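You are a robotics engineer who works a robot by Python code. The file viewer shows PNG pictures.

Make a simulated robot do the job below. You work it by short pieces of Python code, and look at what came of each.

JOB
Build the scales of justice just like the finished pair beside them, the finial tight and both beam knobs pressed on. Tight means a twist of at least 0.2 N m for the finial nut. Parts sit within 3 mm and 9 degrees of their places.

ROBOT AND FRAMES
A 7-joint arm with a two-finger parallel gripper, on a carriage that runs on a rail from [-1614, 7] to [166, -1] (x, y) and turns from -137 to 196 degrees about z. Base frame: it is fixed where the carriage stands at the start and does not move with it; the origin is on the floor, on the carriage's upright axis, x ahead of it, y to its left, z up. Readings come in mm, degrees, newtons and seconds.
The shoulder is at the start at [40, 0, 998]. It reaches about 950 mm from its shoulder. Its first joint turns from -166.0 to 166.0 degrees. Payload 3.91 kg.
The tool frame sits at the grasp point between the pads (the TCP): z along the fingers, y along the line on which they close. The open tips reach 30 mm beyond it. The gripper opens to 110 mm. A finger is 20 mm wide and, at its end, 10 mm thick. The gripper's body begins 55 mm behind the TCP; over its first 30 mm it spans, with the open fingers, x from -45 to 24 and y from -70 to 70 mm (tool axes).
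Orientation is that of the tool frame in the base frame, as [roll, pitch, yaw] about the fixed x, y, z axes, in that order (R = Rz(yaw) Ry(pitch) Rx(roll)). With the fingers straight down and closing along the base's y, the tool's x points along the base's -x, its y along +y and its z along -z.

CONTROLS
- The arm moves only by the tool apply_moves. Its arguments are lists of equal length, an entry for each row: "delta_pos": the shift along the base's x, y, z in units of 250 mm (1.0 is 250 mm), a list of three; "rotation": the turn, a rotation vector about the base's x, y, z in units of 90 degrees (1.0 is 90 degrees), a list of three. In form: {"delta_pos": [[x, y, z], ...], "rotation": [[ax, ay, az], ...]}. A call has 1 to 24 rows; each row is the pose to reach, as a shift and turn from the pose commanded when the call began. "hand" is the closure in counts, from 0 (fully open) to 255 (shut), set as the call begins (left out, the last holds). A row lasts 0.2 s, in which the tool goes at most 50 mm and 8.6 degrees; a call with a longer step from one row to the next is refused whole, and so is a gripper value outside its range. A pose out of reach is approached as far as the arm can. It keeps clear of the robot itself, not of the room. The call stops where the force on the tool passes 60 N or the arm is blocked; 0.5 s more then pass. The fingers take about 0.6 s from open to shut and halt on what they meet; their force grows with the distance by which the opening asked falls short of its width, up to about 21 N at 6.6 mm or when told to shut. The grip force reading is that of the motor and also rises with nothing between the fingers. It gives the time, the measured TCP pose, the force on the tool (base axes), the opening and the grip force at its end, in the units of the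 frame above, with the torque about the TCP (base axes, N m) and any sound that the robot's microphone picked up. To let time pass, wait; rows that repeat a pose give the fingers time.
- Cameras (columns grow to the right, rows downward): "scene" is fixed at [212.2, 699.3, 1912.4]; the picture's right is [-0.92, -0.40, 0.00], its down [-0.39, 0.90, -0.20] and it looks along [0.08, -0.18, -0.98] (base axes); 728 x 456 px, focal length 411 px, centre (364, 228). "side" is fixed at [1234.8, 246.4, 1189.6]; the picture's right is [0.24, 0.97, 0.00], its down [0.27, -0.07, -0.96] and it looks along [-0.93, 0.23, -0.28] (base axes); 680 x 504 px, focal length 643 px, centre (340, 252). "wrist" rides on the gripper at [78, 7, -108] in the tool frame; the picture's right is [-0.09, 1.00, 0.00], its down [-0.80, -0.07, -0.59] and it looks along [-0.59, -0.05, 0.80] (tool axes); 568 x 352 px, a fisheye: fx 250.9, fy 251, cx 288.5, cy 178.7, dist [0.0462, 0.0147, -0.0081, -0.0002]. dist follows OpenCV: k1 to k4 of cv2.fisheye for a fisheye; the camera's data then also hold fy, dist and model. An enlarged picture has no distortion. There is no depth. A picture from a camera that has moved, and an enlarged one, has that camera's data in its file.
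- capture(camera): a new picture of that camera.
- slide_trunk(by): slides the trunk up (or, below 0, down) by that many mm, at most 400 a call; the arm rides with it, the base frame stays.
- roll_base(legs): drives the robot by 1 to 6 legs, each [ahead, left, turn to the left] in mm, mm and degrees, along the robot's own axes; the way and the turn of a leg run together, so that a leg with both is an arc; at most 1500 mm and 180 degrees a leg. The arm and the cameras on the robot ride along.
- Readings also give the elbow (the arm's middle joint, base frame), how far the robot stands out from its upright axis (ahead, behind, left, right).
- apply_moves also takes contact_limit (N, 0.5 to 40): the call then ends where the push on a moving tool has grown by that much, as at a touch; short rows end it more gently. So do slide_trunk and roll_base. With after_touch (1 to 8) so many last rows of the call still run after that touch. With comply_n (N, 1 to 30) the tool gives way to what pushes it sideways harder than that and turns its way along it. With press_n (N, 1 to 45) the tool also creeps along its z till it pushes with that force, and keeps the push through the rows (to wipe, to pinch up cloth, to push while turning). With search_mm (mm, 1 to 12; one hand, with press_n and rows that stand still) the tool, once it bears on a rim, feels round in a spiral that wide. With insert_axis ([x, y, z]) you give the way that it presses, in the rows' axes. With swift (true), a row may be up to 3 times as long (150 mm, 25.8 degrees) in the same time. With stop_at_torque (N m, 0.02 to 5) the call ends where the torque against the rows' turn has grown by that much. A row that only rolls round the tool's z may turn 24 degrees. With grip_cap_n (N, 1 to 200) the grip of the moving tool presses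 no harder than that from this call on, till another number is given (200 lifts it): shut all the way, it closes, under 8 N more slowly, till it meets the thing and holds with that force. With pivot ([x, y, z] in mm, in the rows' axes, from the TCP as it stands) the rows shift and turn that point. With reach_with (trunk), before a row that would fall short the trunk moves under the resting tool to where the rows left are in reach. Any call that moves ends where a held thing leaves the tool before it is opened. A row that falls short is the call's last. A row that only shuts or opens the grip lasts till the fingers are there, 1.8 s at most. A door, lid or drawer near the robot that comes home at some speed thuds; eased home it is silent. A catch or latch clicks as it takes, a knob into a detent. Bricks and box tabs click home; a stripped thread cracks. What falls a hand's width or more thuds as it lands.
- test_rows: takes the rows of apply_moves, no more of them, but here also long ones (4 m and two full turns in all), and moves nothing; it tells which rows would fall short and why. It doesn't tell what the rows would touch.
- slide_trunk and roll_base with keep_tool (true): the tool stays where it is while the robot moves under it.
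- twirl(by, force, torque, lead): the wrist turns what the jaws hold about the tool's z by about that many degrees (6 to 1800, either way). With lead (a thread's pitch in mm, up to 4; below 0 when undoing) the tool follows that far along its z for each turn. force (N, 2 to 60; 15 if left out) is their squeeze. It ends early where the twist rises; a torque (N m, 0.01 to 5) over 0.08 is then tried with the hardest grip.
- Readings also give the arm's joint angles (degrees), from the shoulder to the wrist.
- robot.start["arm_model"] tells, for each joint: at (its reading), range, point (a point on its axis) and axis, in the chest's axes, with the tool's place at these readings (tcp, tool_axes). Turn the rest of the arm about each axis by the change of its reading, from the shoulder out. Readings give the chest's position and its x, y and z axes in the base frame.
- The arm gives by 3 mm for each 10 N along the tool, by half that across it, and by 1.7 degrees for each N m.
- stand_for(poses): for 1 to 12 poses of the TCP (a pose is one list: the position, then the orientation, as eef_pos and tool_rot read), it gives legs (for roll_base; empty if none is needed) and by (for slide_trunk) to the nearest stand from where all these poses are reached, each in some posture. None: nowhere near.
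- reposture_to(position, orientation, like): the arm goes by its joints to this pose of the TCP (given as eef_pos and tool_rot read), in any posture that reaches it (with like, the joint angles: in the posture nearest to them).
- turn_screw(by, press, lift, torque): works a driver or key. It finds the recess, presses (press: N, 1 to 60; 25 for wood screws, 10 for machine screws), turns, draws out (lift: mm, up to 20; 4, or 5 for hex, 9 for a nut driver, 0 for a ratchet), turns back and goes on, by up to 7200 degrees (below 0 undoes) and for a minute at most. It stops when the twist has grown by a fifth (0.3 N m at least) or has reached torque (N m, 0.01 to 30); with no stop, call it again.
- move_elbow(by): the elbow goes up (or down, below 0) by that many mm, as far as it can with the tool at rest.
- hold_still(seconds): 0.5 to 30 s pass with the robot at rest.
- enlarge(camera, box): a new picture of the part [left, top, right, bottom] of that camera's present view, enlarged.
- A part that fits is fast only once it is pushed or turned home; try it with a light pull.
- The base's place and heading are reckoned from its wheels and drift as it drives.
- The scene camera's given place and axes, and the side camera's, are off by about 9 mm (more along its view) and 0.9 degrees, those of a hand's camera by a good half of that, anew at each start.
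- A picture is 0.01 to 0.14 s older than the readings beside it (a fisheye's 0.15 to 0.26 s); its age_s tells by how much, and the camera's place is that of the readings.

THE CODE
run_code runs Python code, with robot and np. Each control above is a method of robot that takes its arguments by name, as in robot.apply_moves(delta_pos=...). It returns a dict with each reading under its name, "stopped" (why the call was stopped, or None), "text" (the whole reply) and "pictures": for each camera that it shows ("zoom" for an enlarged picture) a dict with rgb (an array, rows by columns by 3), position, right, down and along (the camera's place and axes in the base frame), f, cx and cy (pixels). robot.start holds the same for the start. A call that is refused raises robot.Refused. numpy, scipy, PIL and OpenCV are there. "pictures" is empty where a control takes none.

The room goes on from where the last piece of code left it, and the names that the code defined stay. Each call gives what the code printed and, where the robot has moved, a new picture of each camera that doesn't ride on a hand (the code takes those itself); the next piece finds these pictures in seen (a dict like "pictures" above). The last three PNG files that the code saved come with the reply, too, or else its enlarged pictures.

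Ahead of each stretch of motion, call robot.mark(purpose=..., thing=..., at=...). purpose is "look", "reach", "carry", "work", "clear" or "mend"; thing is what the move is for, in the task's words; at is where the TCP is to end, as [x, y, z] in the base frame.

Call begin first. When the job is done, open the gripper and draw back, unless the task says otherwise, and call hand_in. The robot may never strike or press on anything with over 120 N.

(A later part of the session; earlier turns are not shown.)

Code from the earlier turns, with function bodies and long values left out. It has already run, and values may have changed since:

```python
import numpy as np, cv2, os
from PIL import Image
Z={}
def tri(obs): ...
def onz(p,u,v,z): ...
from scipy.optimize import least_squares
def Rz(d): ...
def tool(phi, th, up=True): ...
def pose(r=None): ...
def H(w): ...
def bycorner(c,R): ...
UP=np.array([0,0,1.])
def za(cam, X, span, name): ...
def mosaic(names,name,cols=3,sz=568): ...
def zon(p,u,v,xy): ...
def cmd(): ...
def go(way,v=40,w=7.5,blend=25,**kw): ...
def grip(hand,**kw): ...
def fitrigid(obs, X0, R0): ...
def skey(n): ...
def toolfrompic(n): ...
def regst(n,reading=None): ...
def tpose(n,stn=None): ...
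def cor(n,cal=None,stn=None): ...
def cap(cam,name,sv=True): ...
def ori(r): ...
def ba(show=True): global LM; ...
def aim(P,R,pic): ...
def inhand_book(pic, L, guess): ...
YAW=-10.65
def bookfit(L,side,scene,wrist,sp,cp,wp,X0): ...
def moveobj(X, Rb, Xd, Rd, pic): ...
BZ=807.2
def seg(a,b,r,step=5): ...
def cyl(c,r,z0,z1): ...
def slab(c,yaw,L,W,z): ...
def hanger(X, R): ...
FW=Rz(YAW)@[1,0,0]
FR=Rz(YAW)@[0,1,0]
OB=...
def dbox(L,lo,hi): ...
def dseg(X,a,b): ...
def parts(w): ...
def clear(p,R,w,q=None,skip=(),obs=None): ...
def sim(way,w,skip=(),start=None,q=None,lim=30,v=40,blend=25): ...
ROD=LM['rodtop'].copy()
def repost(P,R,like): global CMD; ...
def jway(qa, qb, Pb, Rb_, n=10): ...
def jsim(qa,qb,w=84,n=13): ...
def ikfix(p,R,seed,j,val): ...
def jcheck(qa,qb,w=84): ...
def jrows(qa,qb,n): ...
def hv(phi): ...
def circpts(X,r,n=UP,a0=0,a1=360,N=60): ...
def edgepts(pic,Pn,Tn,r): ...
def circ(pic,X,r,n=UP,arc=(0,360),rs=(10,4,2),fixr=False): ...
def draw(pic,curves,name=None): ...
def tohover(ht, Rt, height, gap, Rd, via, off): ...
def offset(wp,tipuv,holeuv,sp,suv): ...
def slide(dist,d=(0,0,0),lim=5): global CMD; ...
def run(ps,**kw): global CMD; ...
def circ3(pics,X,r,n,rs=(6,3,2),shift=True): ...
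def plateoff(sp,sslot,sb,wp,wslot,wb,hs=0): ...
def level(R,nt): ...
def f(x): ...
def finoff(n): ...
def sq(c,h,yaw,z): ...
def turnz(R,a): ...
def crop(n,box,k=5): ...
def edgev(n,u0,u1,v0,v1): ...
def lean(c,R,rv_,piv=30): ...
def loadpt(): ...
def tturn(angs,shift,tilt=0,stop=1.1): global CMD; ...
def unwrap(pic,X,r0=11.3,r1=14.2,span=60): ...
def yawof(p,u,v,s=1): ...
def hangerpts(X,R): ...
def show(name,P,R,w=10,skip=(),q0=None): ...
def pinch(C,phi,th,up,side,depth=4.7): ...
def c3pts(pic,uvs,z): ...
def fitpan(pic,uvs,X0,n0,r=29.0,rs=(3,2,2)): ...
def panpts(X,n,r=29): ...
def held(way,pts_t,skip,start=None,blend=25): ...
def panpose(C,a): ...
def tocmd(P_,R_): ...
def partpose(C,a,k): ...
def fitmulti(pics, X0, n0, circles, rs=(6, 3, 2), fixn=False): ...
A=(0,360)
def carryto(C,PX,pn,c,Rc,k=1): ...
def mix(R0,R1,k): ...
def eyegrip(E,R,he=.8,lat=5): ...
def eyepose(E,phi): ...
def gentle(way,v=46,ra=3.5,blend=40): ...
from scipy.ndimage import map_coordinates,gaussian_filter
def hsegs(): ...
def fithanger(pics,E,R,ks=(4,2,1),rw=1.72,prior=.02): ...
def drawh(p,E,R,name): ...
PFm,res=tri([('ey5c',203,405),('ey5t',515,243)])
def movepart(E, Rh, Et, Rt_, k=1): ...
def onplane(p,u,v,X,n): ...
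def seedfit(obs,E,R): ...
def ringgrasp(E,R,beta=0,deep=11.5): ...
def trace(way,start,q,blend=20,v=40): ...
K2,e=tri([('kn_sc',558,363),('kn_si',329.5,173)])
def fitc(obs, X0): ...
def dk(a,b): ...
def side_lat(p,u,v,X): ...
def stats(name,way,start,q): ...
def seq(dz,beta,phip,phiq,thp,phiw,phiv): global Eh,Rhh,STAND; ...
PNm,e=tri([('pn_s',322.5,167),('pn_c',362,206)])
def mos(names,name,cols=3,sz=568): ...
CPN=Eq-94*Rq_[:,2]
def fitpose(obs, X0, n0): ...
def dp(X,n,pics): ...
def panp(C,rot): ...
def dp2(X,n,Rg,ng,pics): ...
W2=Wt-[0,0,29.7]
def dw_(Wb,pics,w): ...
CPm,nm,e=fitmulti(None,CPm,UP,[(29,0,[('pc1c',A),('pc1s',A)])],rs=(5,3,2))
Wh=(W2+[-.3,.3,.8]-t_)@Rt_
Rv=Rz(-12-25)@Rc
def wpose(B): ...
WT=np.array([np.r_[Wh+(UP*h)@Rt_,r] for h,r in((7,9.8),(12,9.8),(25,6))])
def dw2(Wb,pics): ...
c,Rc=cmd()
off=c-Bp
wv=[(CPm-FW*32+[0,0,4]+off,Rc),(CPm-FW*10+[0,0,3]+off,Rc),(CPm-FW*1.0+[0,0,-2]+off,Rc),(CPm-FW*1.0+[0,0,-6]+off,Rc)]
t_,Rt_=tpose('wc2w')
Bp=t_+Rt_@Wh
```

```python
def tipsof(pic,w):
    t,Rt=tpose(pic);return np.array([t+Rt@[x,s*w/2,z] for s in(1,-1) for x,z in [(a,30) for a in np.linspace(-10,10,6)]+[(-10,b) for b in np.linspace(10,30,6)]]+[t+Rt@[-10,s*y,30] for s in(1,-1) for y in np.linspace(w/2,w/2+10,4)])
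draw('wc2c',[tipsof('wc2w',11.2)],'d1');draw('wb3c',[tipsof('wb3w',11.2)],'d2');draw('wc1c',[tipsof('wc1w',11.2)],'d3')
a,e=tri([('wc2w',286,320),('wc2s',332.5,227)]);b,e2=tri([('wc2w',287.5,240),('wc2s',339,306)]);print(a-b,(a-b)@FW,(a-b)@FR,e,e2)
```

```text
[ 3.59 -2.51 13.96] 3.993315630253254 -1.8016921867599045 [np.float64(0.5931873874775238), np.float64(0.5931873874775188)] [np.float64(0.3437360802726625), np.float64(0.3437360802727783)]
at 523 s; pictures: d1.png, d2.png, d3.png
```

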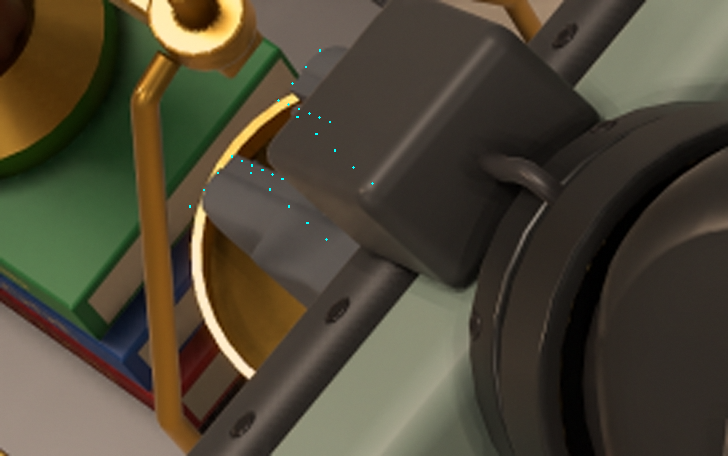

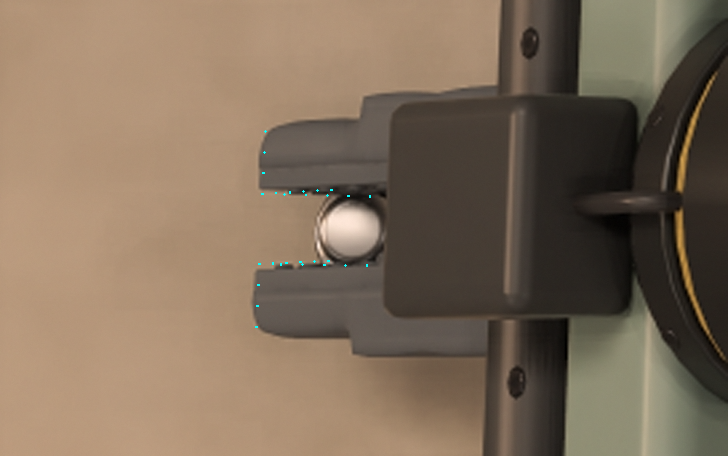

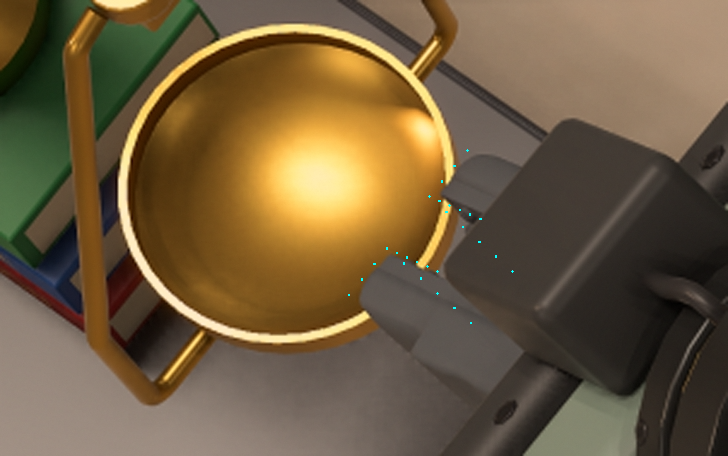

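```python
za('wrist',CPm+[0,0,3],72,'wc3w');za('side',Bp+[0,0,14],45,'wc3s')
for pic,X0 in(('wc1w',CPm),('wc2w',CPm+[-1,1.4,-2.6]),('wc3w',CPm+[-1,1.4,-2.6])):
    X,n,e=fitmulti(None,X0,nm,[(29,0,[(pic,A)])],rs=(2,1.5,1),fixn=True);print(pic,X-CPm,e)
draw('wc3w',[circpts(X,29,nm,N=120)[0],circpts(Bp+[0,0,16],9.7,UP)[0]],'d1')
draw('wc3s',[circpts(Bp,9.7,UP)[0],circpts(Bp+[0,0,16],9.7,UP)[0],circpts(CPm,29,nm,N=200)[0]],'d2')
```

```text
wc1w [ 0.95  0.41 -0.36] 0.24319533912917854
wc2w [ 1.3   0.87 -3.28] 0.1813148307413534
wc3w [ 2.68  0.38 -3.72] 0.20250760227277015
at 523 s; pictures: wc3s.png, d1.png, d2.png
```

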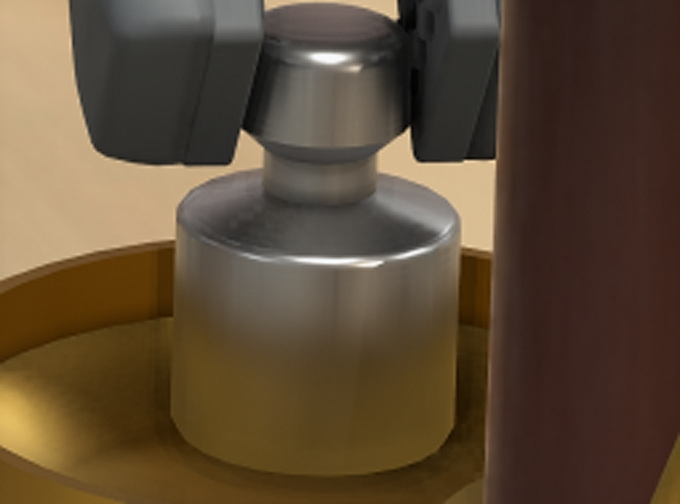

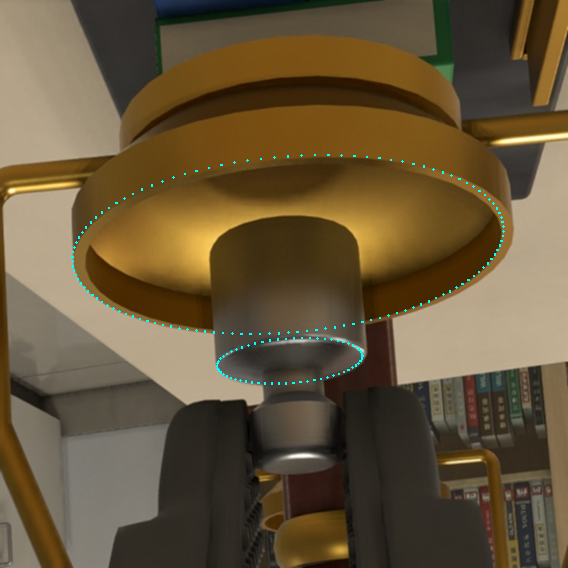

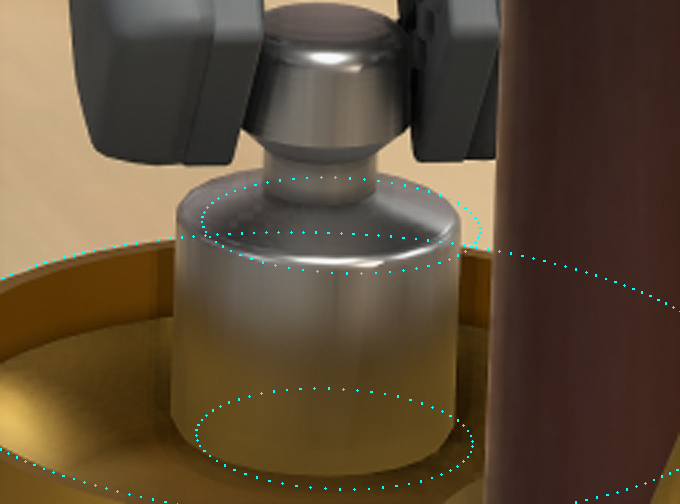

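```python
c,Rc=cmd();d=-1.3*FW+1.6*FR
run([(c+d*min(1,k/4)+[0,0,-k],Rc) for k in(2,4,6,7.5,8.7,9.7,10.5,11.3)],contact_limit=2.5)
za('wrist',CPm+[0,0,0],75,'wc4w');za('side',CPm+[0,0,4],90,'wc4s');za('scene',CPm+[0,0,4],100,'wc4c')
t_,Rt_=tpose('wc4w');Bp=t_+Rt_@Wh;print(Bp-CPm,(Bp-CPm)@FR)
dw2(Bp,['wc4w','wc4s','wc4c'])
```

```text
t 524.1 pos [583.1 494.8 964.6] rot [180.   47.  168.2] F [-0.6  0.5  0.6] T [-0.03, 0.0, -0.02] w 11.2 ff 21.0 q [-36.3  71.  -73.2  95.8  35.   34.5  51.5] stop stopped in row 6: the force on the tool changed by as much as was asked; the commanded pose now lies on the row's line, as far along as the tool got
    joints allow a turn about the tool's z of: [140.0, -290.0] | stopped in row 6: the force on the tool changed by as much as was asked; the commanded pose now lies on the row's line, as far along as the tool got
[  0.54   1.7  -12.45] 1.765245229604382
at 524 s; pictures: scene, side, d1.png, d2.png, d3.png
```

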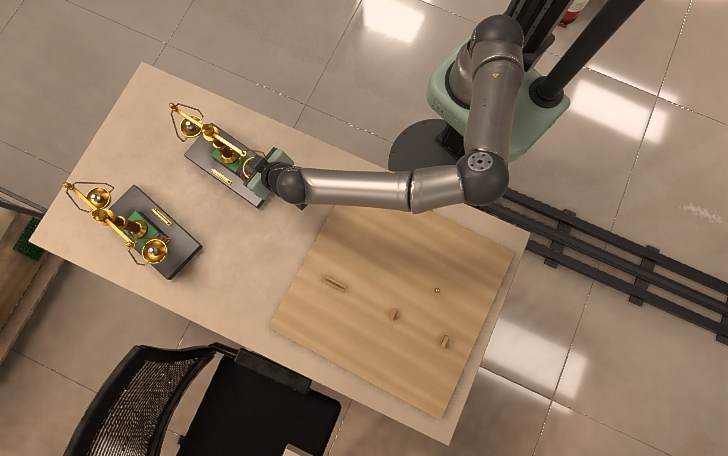

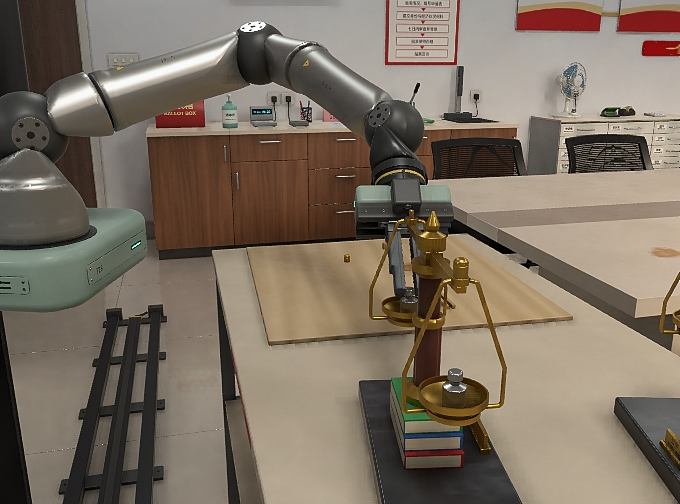

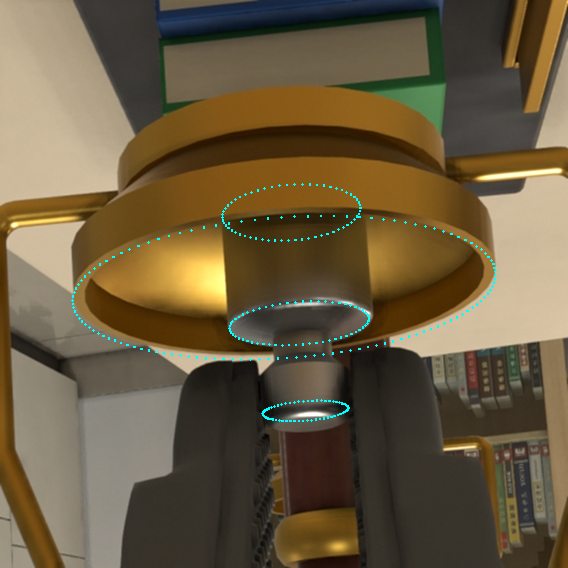

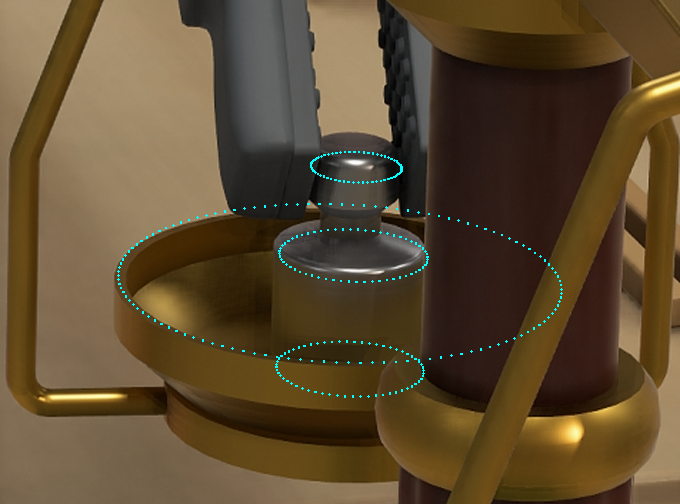

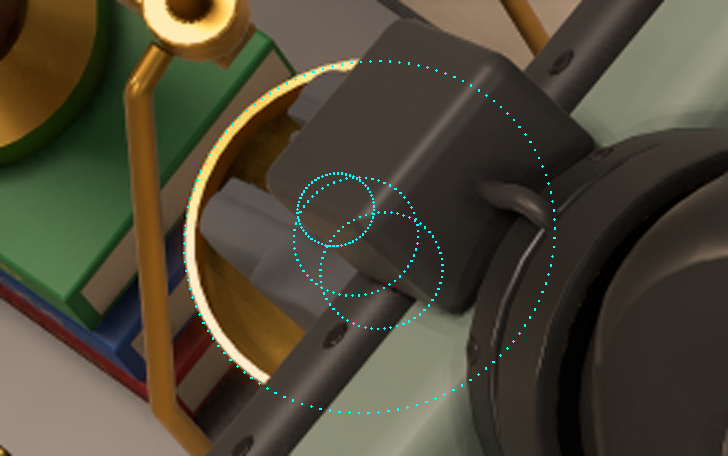

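```python
CMD=None;c,Rc=pose()
run([(c+[0,0,1.2]-FR*.6,Rc),(c+[0,0,1.2]-FR*1.8-FW*.3,Rc)])
za('wrist',CPm+[0,0,0],75,'wc5w');za('side',CPm+[0,0,4],90,'wc5s')
t_,Rt_=tpose('wc5w');Bp=t_+Rt_@Wh;print(Bp-CPm,(Bp-CPm)@FR)
dw2(Bp,['wc5w','wc5s'])
```

```text
t 524.6 pos [582.5 494.9 966.5] rot [179.8  46.9 168.2] F [ 0.  -0.5 -0.4] T [0.05, 0.03, 0.02] w 11.2 ff 21.3 q [-36.4  70.9 -73.3  95.9  35.   34.5  51.5] stop None
    joints allow a turn about the tool's z of: [140.0, -290.0]
   err [0.03 1.81 0.7 ] [0.15 0.07 0.15]
[ -0.53   1.93 -10.92] 1.7949653537047814
at 525 s; pictures: scene, side, wc5s.png, d1.png, d2.png
```

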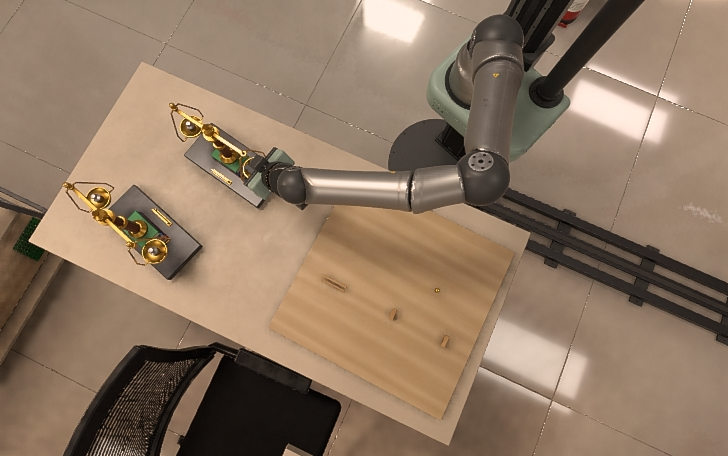

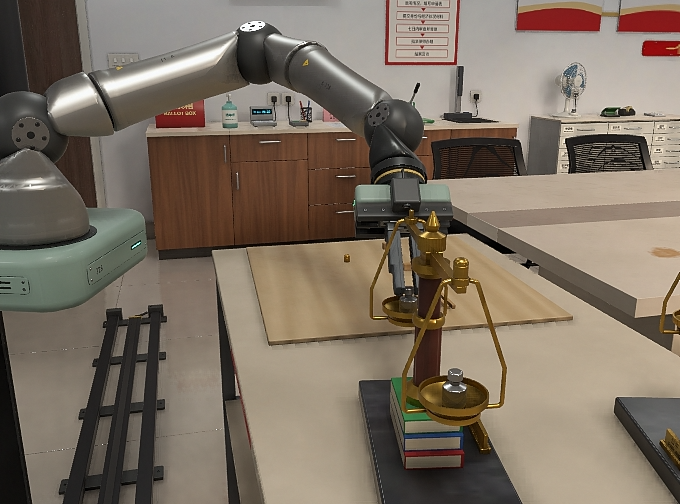

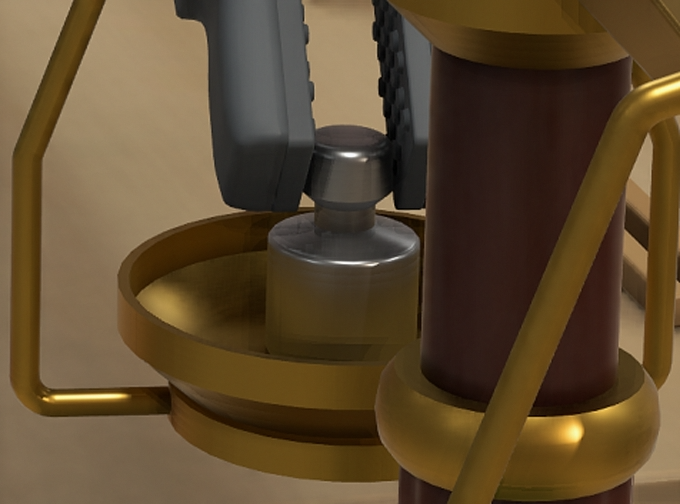

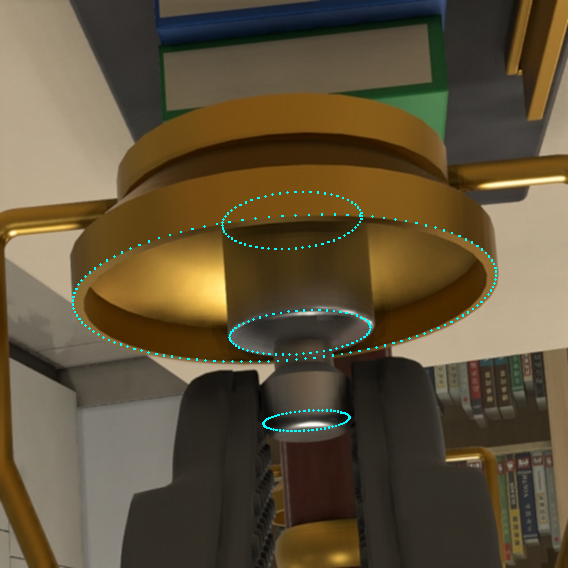

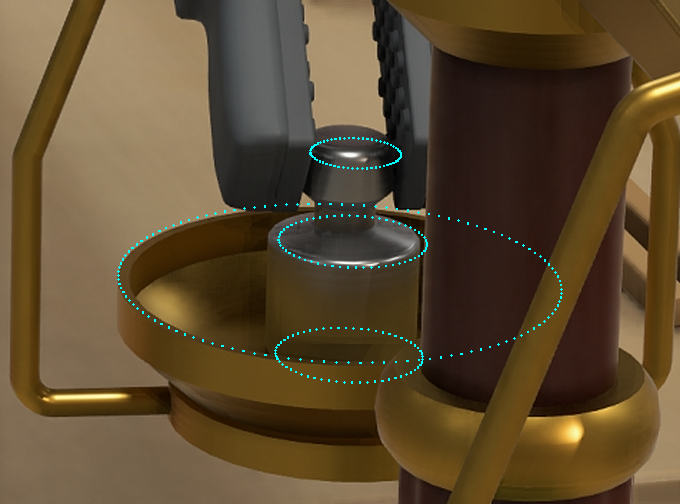

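```python
za('wrist',CPm+[0,0,0],75,'wc6w');za('side',CPm+[0,0,4],90,'wc6s')
print(Z['wc5w']['position'],Z['wc6w']['position'])
t_,Rt_=tpose('wc6w');Bp=t_+Rt_@Wh;print(Bp-CPm,(Bp-CPm)@FR)
dw2(Bp,['wc6w','wc6s'])
```

```text
[454.  529.  984.3] [454.  529.  984.3]
[ -0.53   1.93 -10.92] 1.7949653537047814
at 525 s; pictures: wc6s.png, d1.png, d2.png
```

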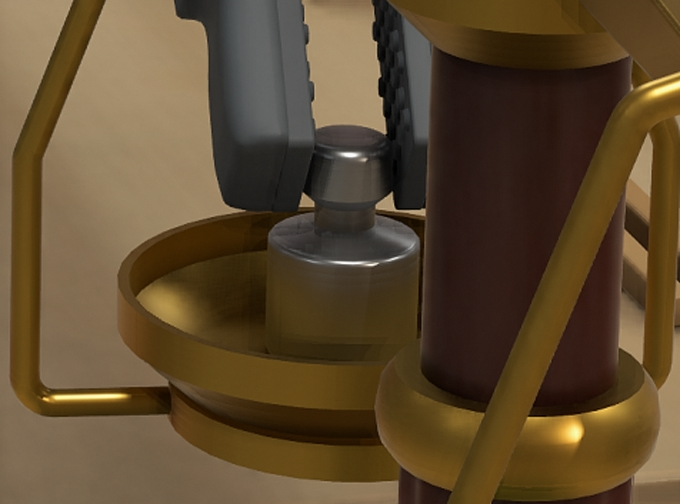

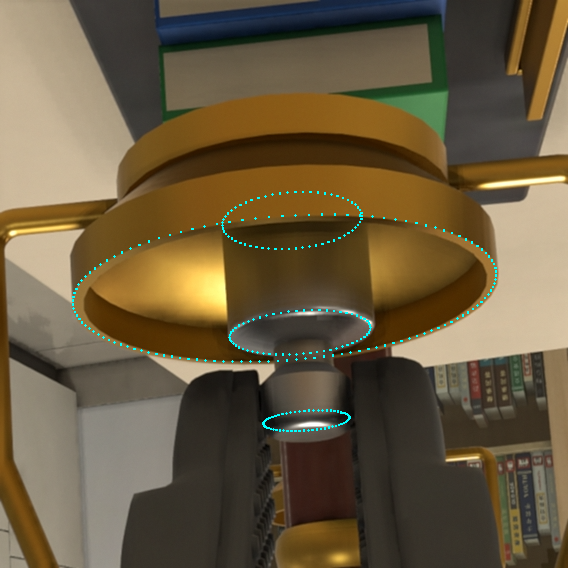

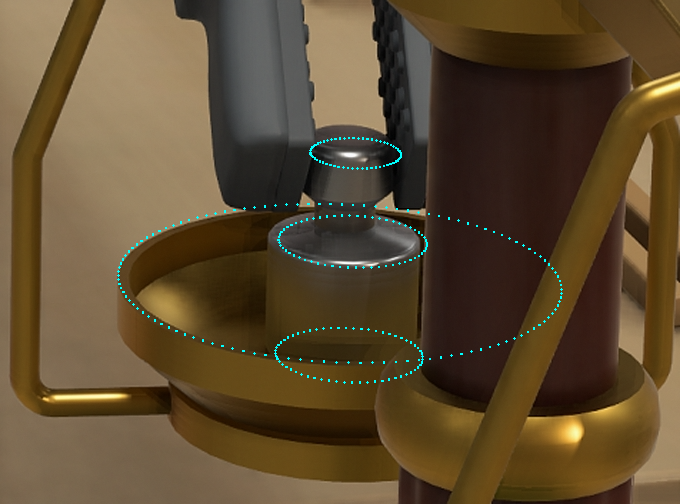

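```python
print(Z['wc6w'].get('age_s'),Z['wc6s'].get('age_s'))
c,Rc=cmd()
run([(c+[0,0,z_],Rc) for z_ in(-1.2,-2.0,-2.4)],contact_limit=2.0)
za('side',CPm+[0,0,4],90,'wc7s');za('wrist',CPm+[0,0,0],75,'wc7w')
```

```text
0.186 0.048
t 525.4 pos [582.8 493.7 966.5] rot [180.   47.  168.2] F [ 0.4 -0.3  0.1] T [0.02, -0.02, 0.01] w 11.2 ff 21.3 q [-36.4  70.9 -73.2  96.1  35.   34.3  51.5] stop None
    joints allow a turn about the tool's z of: [140.0, -290.0]
   err [0.33 0.61 3.1 ] [0. 0. 0.]
at 525 s; pictures: scene, side, wc7s.png, wc7w.png
```

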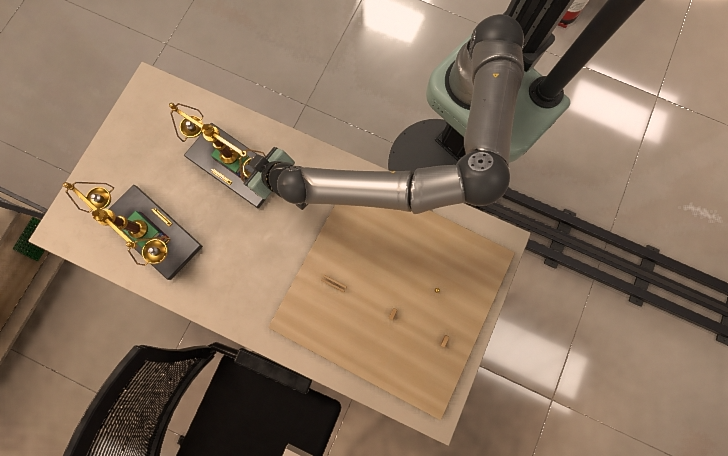

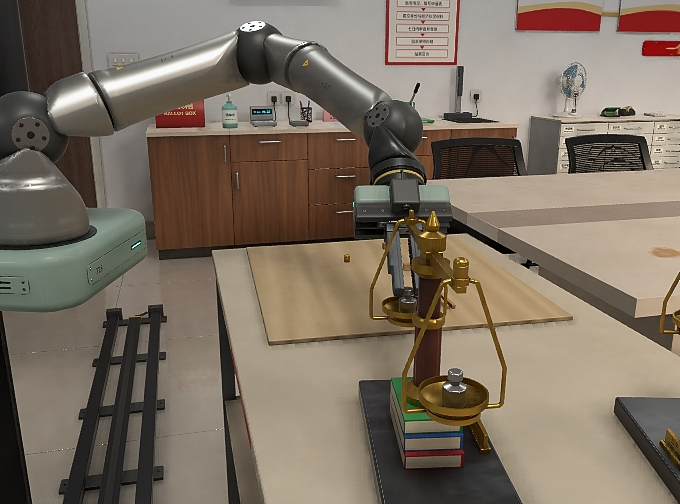

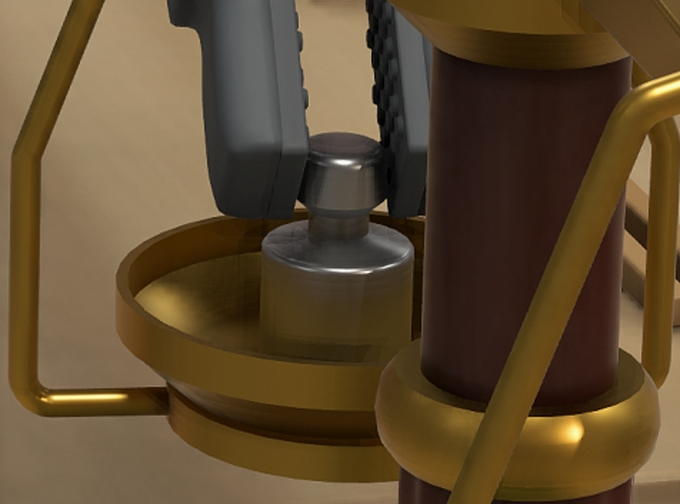

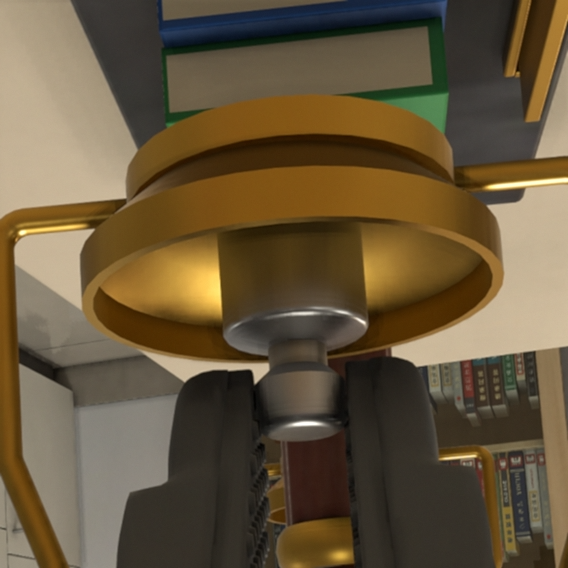

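```python
c,Rc=cmd()
robot.mark(purpose='clear',thing='weight',at=(c-FW*62+[0,0,24]).tolist())
grip(H(18))
OB['w2']=np.array([[*CPm[:2],z_,r_] for z_,r_ in((924,10),(928,10),(941,6))]);OB['pan1']=panpts(CPm,nm)
c=c+[0,0,1.5]
ex=[(c-FW*7+[0,0,5],Rc),(c-FW*30+[0,0,11],Rc),(c-FW*62+[0,0,20],Rc)]
Rk=tool(35,8,False);Pk=np.r_[K2[:2],BZ+3.6+3.0]-Rk[:,2]*(30-3.0/np.cos(np.radians(8)))
way=[(np.array([330,535,975.]),mix(Rc,Rk,.55)),(Pk+[40,-5,75],Rk),(Pk+[0,0,42],Rk),(Pk+[0,0,22],Rk)]
sim(ex,18,blend=8,v=18);qa=sim(ex+way+[(Pk,Rk)],24,blend=12,skip=('h2','w2','pan1'))
go(ex[:2],v=14,blend=6)
robot.mark(purpose='reach',thing='beam knob',at=Pk.tolist())
go(ex[2:]+way+[(Pk+[0,0,22],Rk)],blend=20,hand=H(22))
za('wrist',K2,70,'kc1z');za('side',K2+[0,0,12],110,'kc1s')
t_,Rt_=tpose('kc1z');print(t_,cmd()[0])
tips=np.array([t_+Rt_@[sx*10,sy*11,30] for sx in(-1,1) for sy in(-1,1)])
for p,n in(('kc1z','d1'),('kc1s','d2')): draw(p,[circpts(np.r_[K2[:2],BZ],6,UP)[0],circpts(np.r_[K2[:2],BZ+9.2],6,UP)[0],tips],n)
za('scene',CPm+[0,0,8],110,'wd1c');za('side',CPm+[0,0,8],110,'wd1s')
for p,n in(('kc1z','d1'),('kc1s','d2')): draw(p,[circpts(np.r_[K2[:2],BZ],6,UP)[0],circpts(np.r_[K2[:2],BZ+9.2],6,UP)[0],tips],n)
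Image.fromarray(Z['wd1c']['rgb']).save('d3.png')
```

```text
t 526.2 pos [582.7 493.4 964.7] rot [179.9  47.  167.7] F [ 0.  -0.8 -0.4] T [-0.01, -0.03, -0.01] w 18.5 ff 0.1 q [-36.3  71.2 -73.3  95.9  35.   34.7  51.9] stop None
    mean force: [-0.11, -0.32, 0.1] | joints allow a turn about the tool's z of: [140.0, -290.0]
   err [0.23 0.31 1.3 ] [ 0.07 -0.01 -0.43]
6 rows; ik err 0.0 margin 47 jump 2 q [-45.1   70.94 -76.01  99.67  34.04  38.09  55.32] {'w2': (2.8, 'tip+', 0), 'pan1': (11.2, 'tip-', 0), 'h2': (9.2, 'fin-', 0), 'beam': (25.3, 'motor', 0)}
17 rows; ik err 0.0 margin 38 jump 5 q [-67.73  57.75 -42.59  98.95  46.09  39.25  38.72] {'k2': (6.3, 'tip-', 16)}
t 527.5 pos [553.4 498.4 977.6] rot [179.9  47.  167.7] F [-0.9 -0.3 -0.5] T [-0.03, -0.01, -0.02] w 18.5 ff 0.1 q [-40.7  70.4 -75.1  97.8  34.   36.8  53.6] stop None
    joints allow a turn about the tool's z of: [140.0, -290.0]
   err [ 0.41 -0.23  1.7 ] [ 0.07 -0.01 -0.43]
t 531.2 pos [ 44.1 567.6 864.5] rot [-179.8    8.  -145.2] F [0.1 0.  0. ] T [-0.02, 0.06, -0.03] w 22.3 ff 0.1 q [-69.5  55.4 -45.9  98.7  44.2  43.1  40. ] stop None
    joints allow a turn about the tool's z of: [150.0, -290.0]
   err [0.61 2.2  1.99] [-0.16 -0.11 -0.23]
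[ 43.77 567.11 865.2 ] [ 43.49 565.4  862.51]
at 531 s; pictures: scene, side, d1.png, d2.png, d3.png
```

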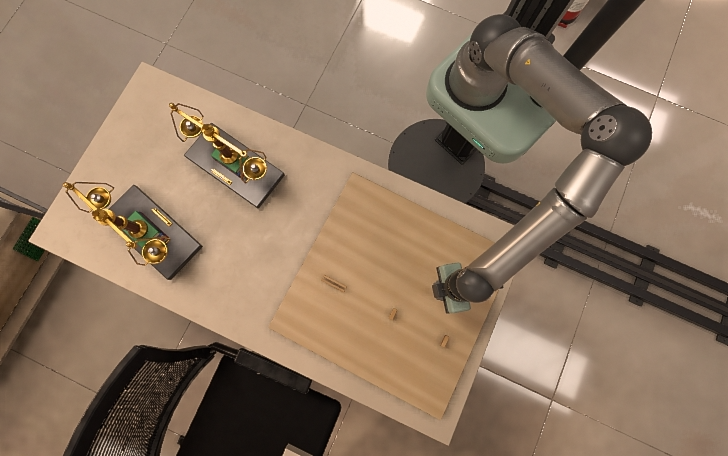

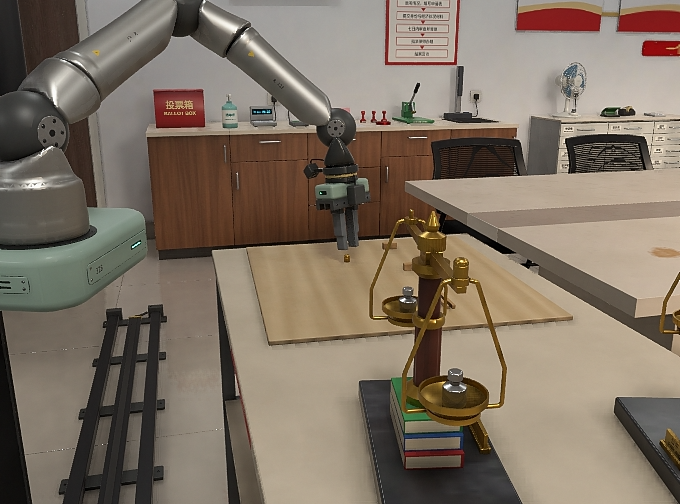

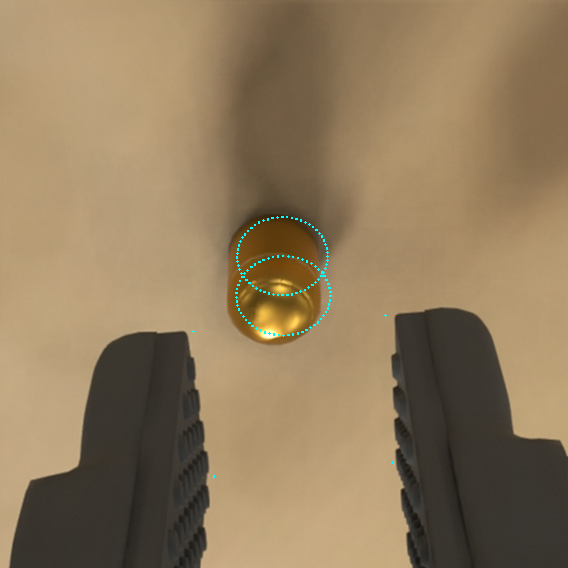

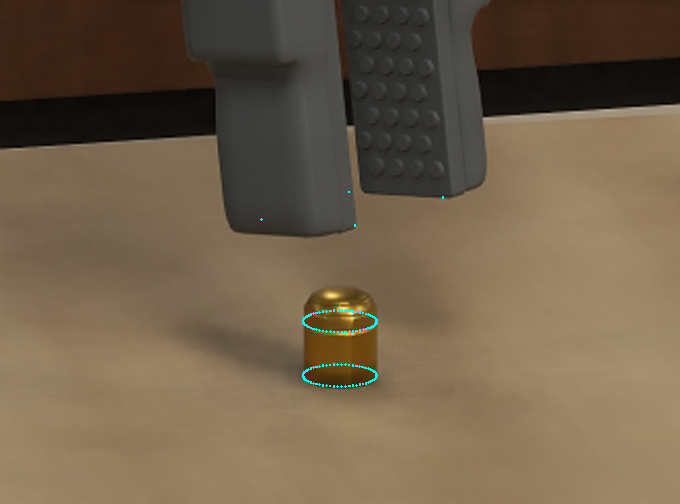

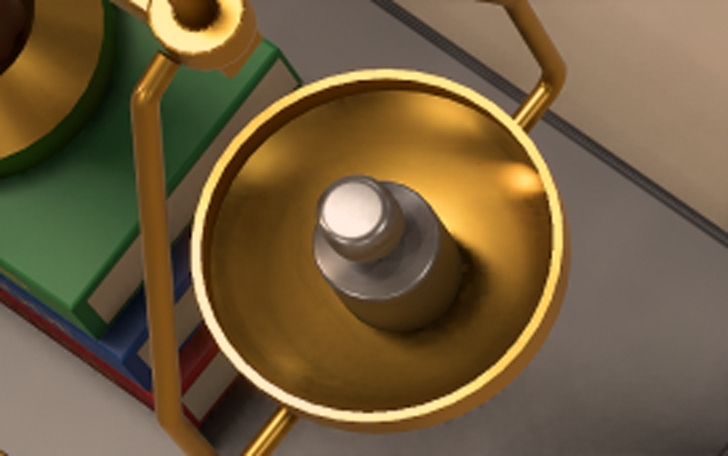

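```python
CP2,nm2,e=fitmulti(None,CPm,UP,[(29,0,[('wd1c',A),('wd1s',A)])],rs=(5,3,2));print('pan',CP2,nm2,e)
Ws,r_,e=circ('wd1c',onz('wd1c',377,241,CP2[2]+4),10,rs=(3,2));print('weight off',Ws-CP2,r_,e)
Image.fromarray(Z['wd1s']['rgb']).save('d0.png')
c,Rc=cmd();tgt=np.array([43.8,563.7,839.3])
go([(tgt+[0,0,10],Rc),(tgt,Rc)],v=14,blend=6)
za('wrist',K2,70,'kc2z');za('side',K2+[0,0,6],90,'kc2s')
t_,Rt_=tpose('kc2z');print(t_)
tips=np.array([t_+Rt_@[sx*10,sy*11,30] for sx in(-1,1) for sy in(-1,1)])
for p,n in(('kc2z','d1'),('kc2s','d2')): draw(p,[circpts(np.r_[K2[:2],BZ],6,UP)[0],circpts(np.r_[K2[:2],BZ+9.2],6,UP)[0],tips],n)
Image.fromarray(Z['wd1s']['rgb']).save('d3.png')
```

```text
pan [598.   489.92 929.18] [-0.01  0.01  1.  ] 0.2498596258485326
weight off [-1.16  0.14  4.  ] 9.79788885935946 0.3982616336138045
t 532.2 pos [ 42.8 563.3 840.5] rot [-179.8    7.9 -145.2] F [-0.1  0.2 -0.3] T [0.0, -0.02, 0.05] w 22.3 ff 0.1 q [-68.4  57.4 -43.6  98.9  45.8  40.4  39.3] stop None
    joints allow a turn about the tool's z of: [150.0, -290.0]
   err [-1.  -0.4  1.2] [-0.22 -0.03 -0.23]
[ 42.91 563.8  840.18]
at 532 s; pictures: scene, side, d1.png, d2.png, d3.png
```

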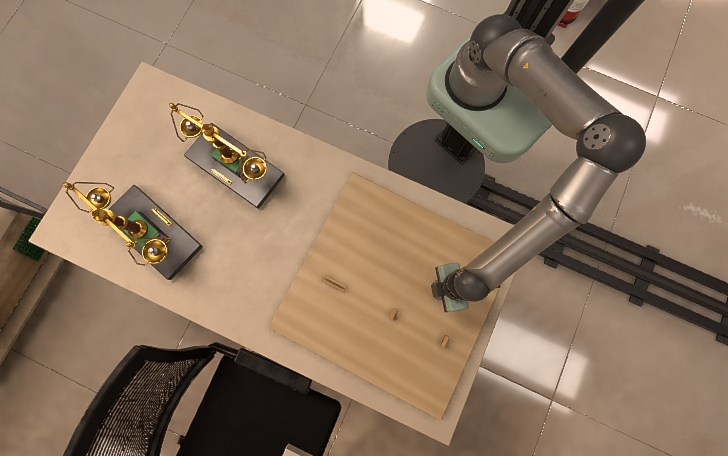

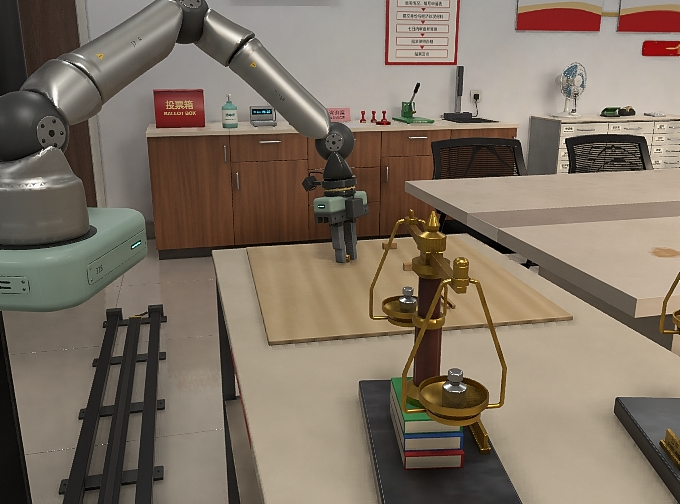

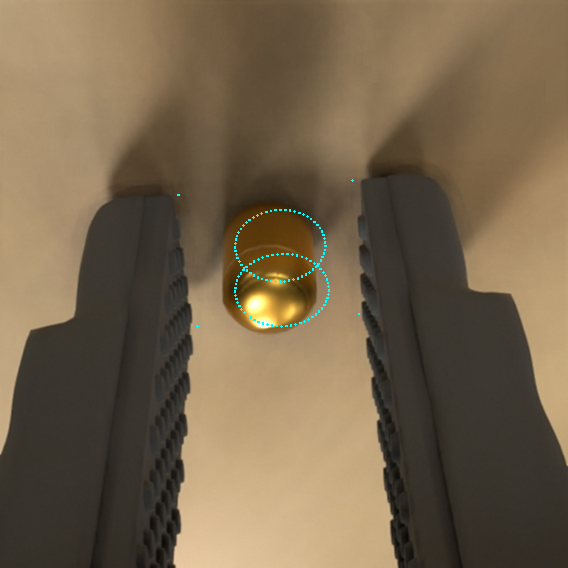

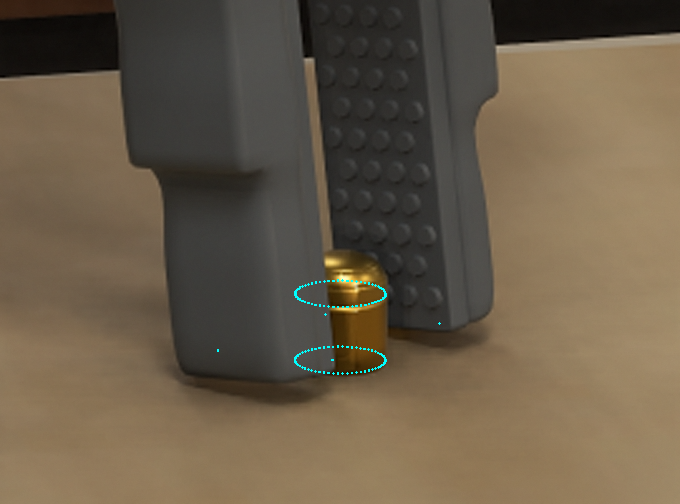

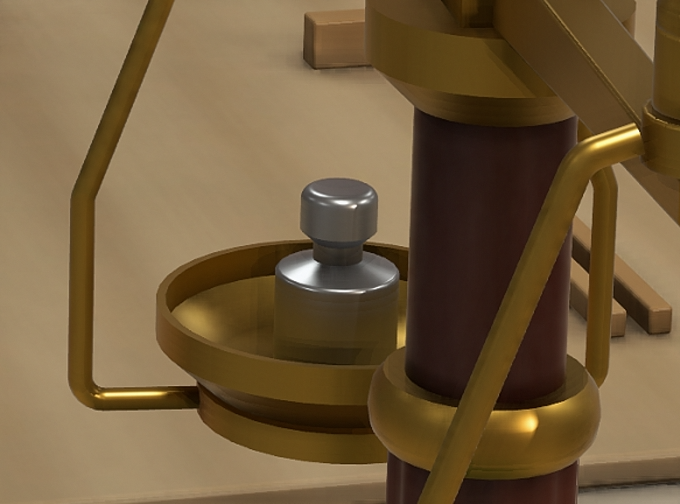

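```python
grip(255)
za('wrist',K2,50,'kc3z');za('side',K2+[0,0,6],90,'kc3s')
za('scene',(ROD[0],ROD[1],900),380,'ob_c');za('side',PNm-[0,0,6],50,'pn2s');za('scene',PNm-[0,0,6],50,'pn2c');za('scene',PFm,50,'pf2c');za('side',PFm-[0,0,4],50,'pf2s')
mos(['kc3z'],'d1',1);Image.fromarray(Z['ob_c']['rgb']).save('d2.png')
M=Image.new('RGB',(1456,1008))
for i,n in enumerate(['pn2s','pn2c','pf2s','pf2c']): M.paste(Image.fromarray(Z[n]['rgb']),((i%2)*728,(i//2)*504))
M.save('d3.png')
```

```text
t 532.8 pos [ 42.7 563.3 840.5] rot [-179.8    7.9 -145.2] F [-0.2 -0.1  0. ] T [0.0, -0.02, -0.01] w 11.1 ff 20.9 q [-68.4  57.4 -43.5  98.9  45.8  40.4  39.3] stop None
    mean force: [0.2, 0.19, -0.1] | joints allow a turn about the tool's z of: [150.0, -290.0]
   err [-1.1 -0.4  1.2] [-0.22 -0.03 -0.23]
at 533 s; pictures: scene, side, d1.png, d2.png, d3.png
```

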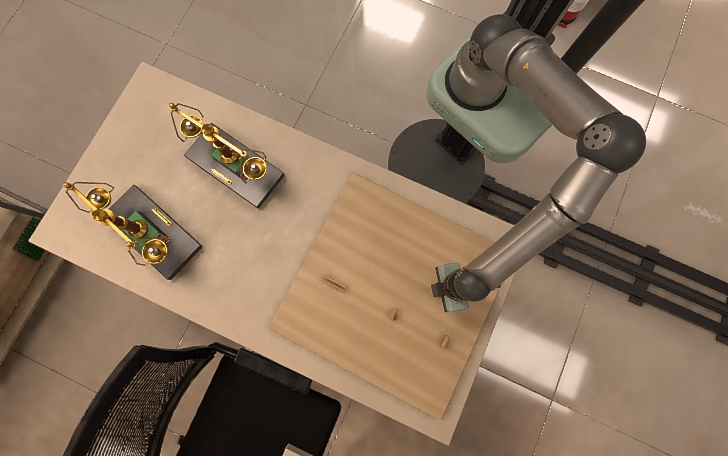

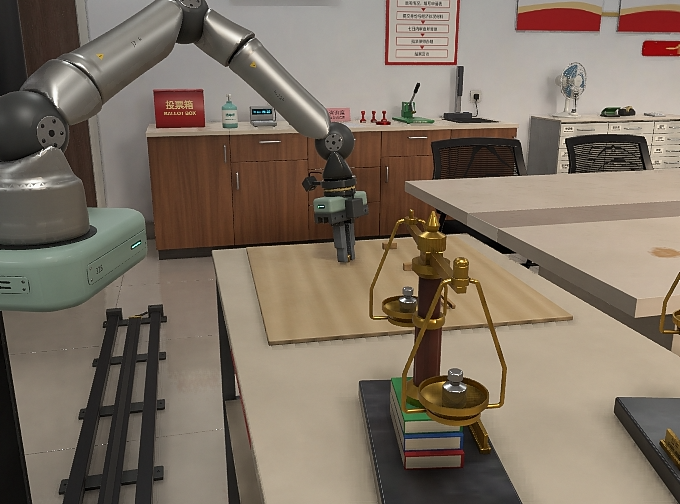

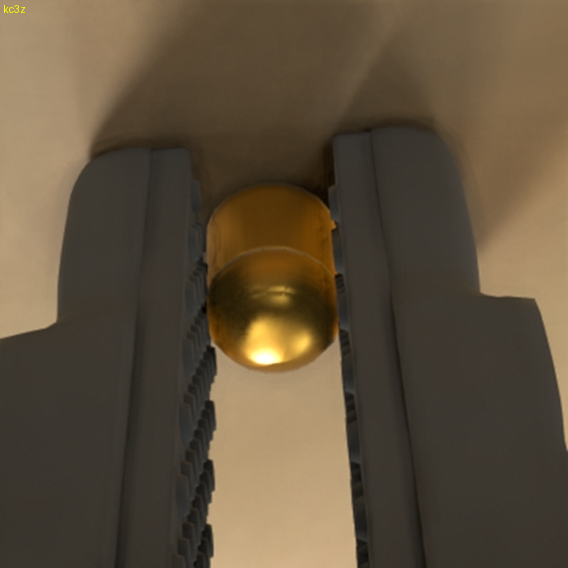

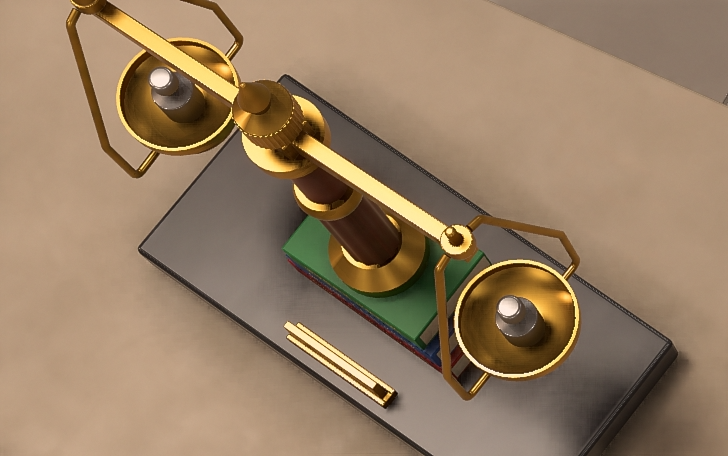

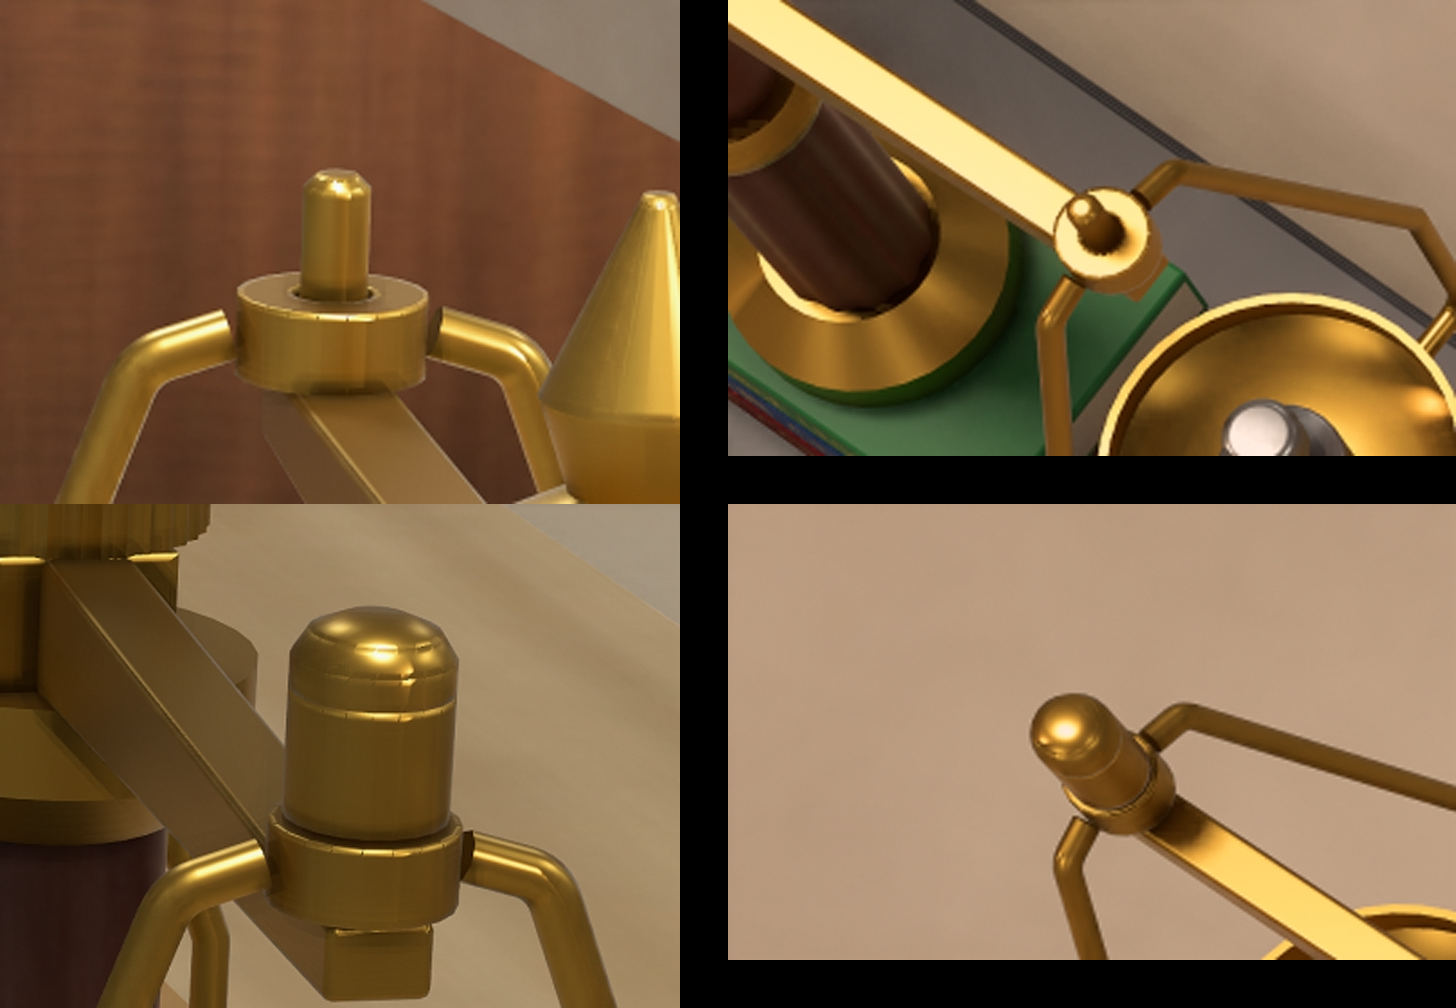

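```python
def linefit(pic,a,b,z,k=4):
    im=gaussian_filter(Z[pic]['rgb'].astype(float),(1,1,0));a=np.array(a,float);b=np.array(b,float);d=(b-a)/np.linalg.norm(b-a);n=np.array([-d[1],d[0]]);P=[]
    for t in np.linspace(0,1,60):
        s_=np.arange(-k,k,.1);q_=a+(b-a)*t+s_[:,None]*n
        pr=np.stack([map_coordinates(im[...,c_],[q_[:,1],q_[:,0]],order=1,mode='nearest') for c_ in range(3)],1);g=np.linalg.norm(np.gradient(pr,axis=0),axis=1)
        P.append(onz(pic,*q_[g.argmax()],z))
    P=np.array(P);s=least_squares(lambda x:(P[:,:2]-P[:,:2].mean(0))@hv(x[0]+90)[:2]-x[1],[YAW,0],loss='cauchy',f_scale=.2)
    return round(s.x[0],2),round(float(np.median(np.abs(s.fun))),2),round(float((P.mean(0)[:2]-np.array(ROD)[:2])@FR[:2]),2)
print('base far edge',linefit('ob_c',(330,104),(660,331),821.2));print('base near edge',linefit('ob_c',(150,259),(420,449),821.2))
PN2,e=tri([('pn2s',337.5,173.5),('pn2c',355,207)]);print(PN2,e,(PN2[:2]-np.array(ROD)[:2])@FR[:2])
PF2,e=tri([('pf2s',373.5,655-504),('pf2c',1068-728,727-504)]);print(PF2,e,(PF2[:2]-np.array(ROD)[:2])@FR[:2])
print('beam yaw',np.degrees(np.arctan2(*(PF2-PN2)[[1,0]])),np.linalg.norm((PF2-PN2)[:2]))
```

```text
base far edge (np.float64(-10.81), 0.07, -54.37)
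base near edge (np.float64(-10.8), 0.05, 66.01)
[ 598.8   490.29 1037.9 ] [np.float64(0.16320215559180934), np.float64(0.16320215559174717)] -1.8940315901100557
[ 797.75  456.68 1041.84] [np.float64(0.09950648402851425), np.float64(0.09950648402873635)] 1.8397201711512077
beam yaw -9.589657777789707 201.76545366785382
at 533 s; pictures: none, as the robot has not moved
```

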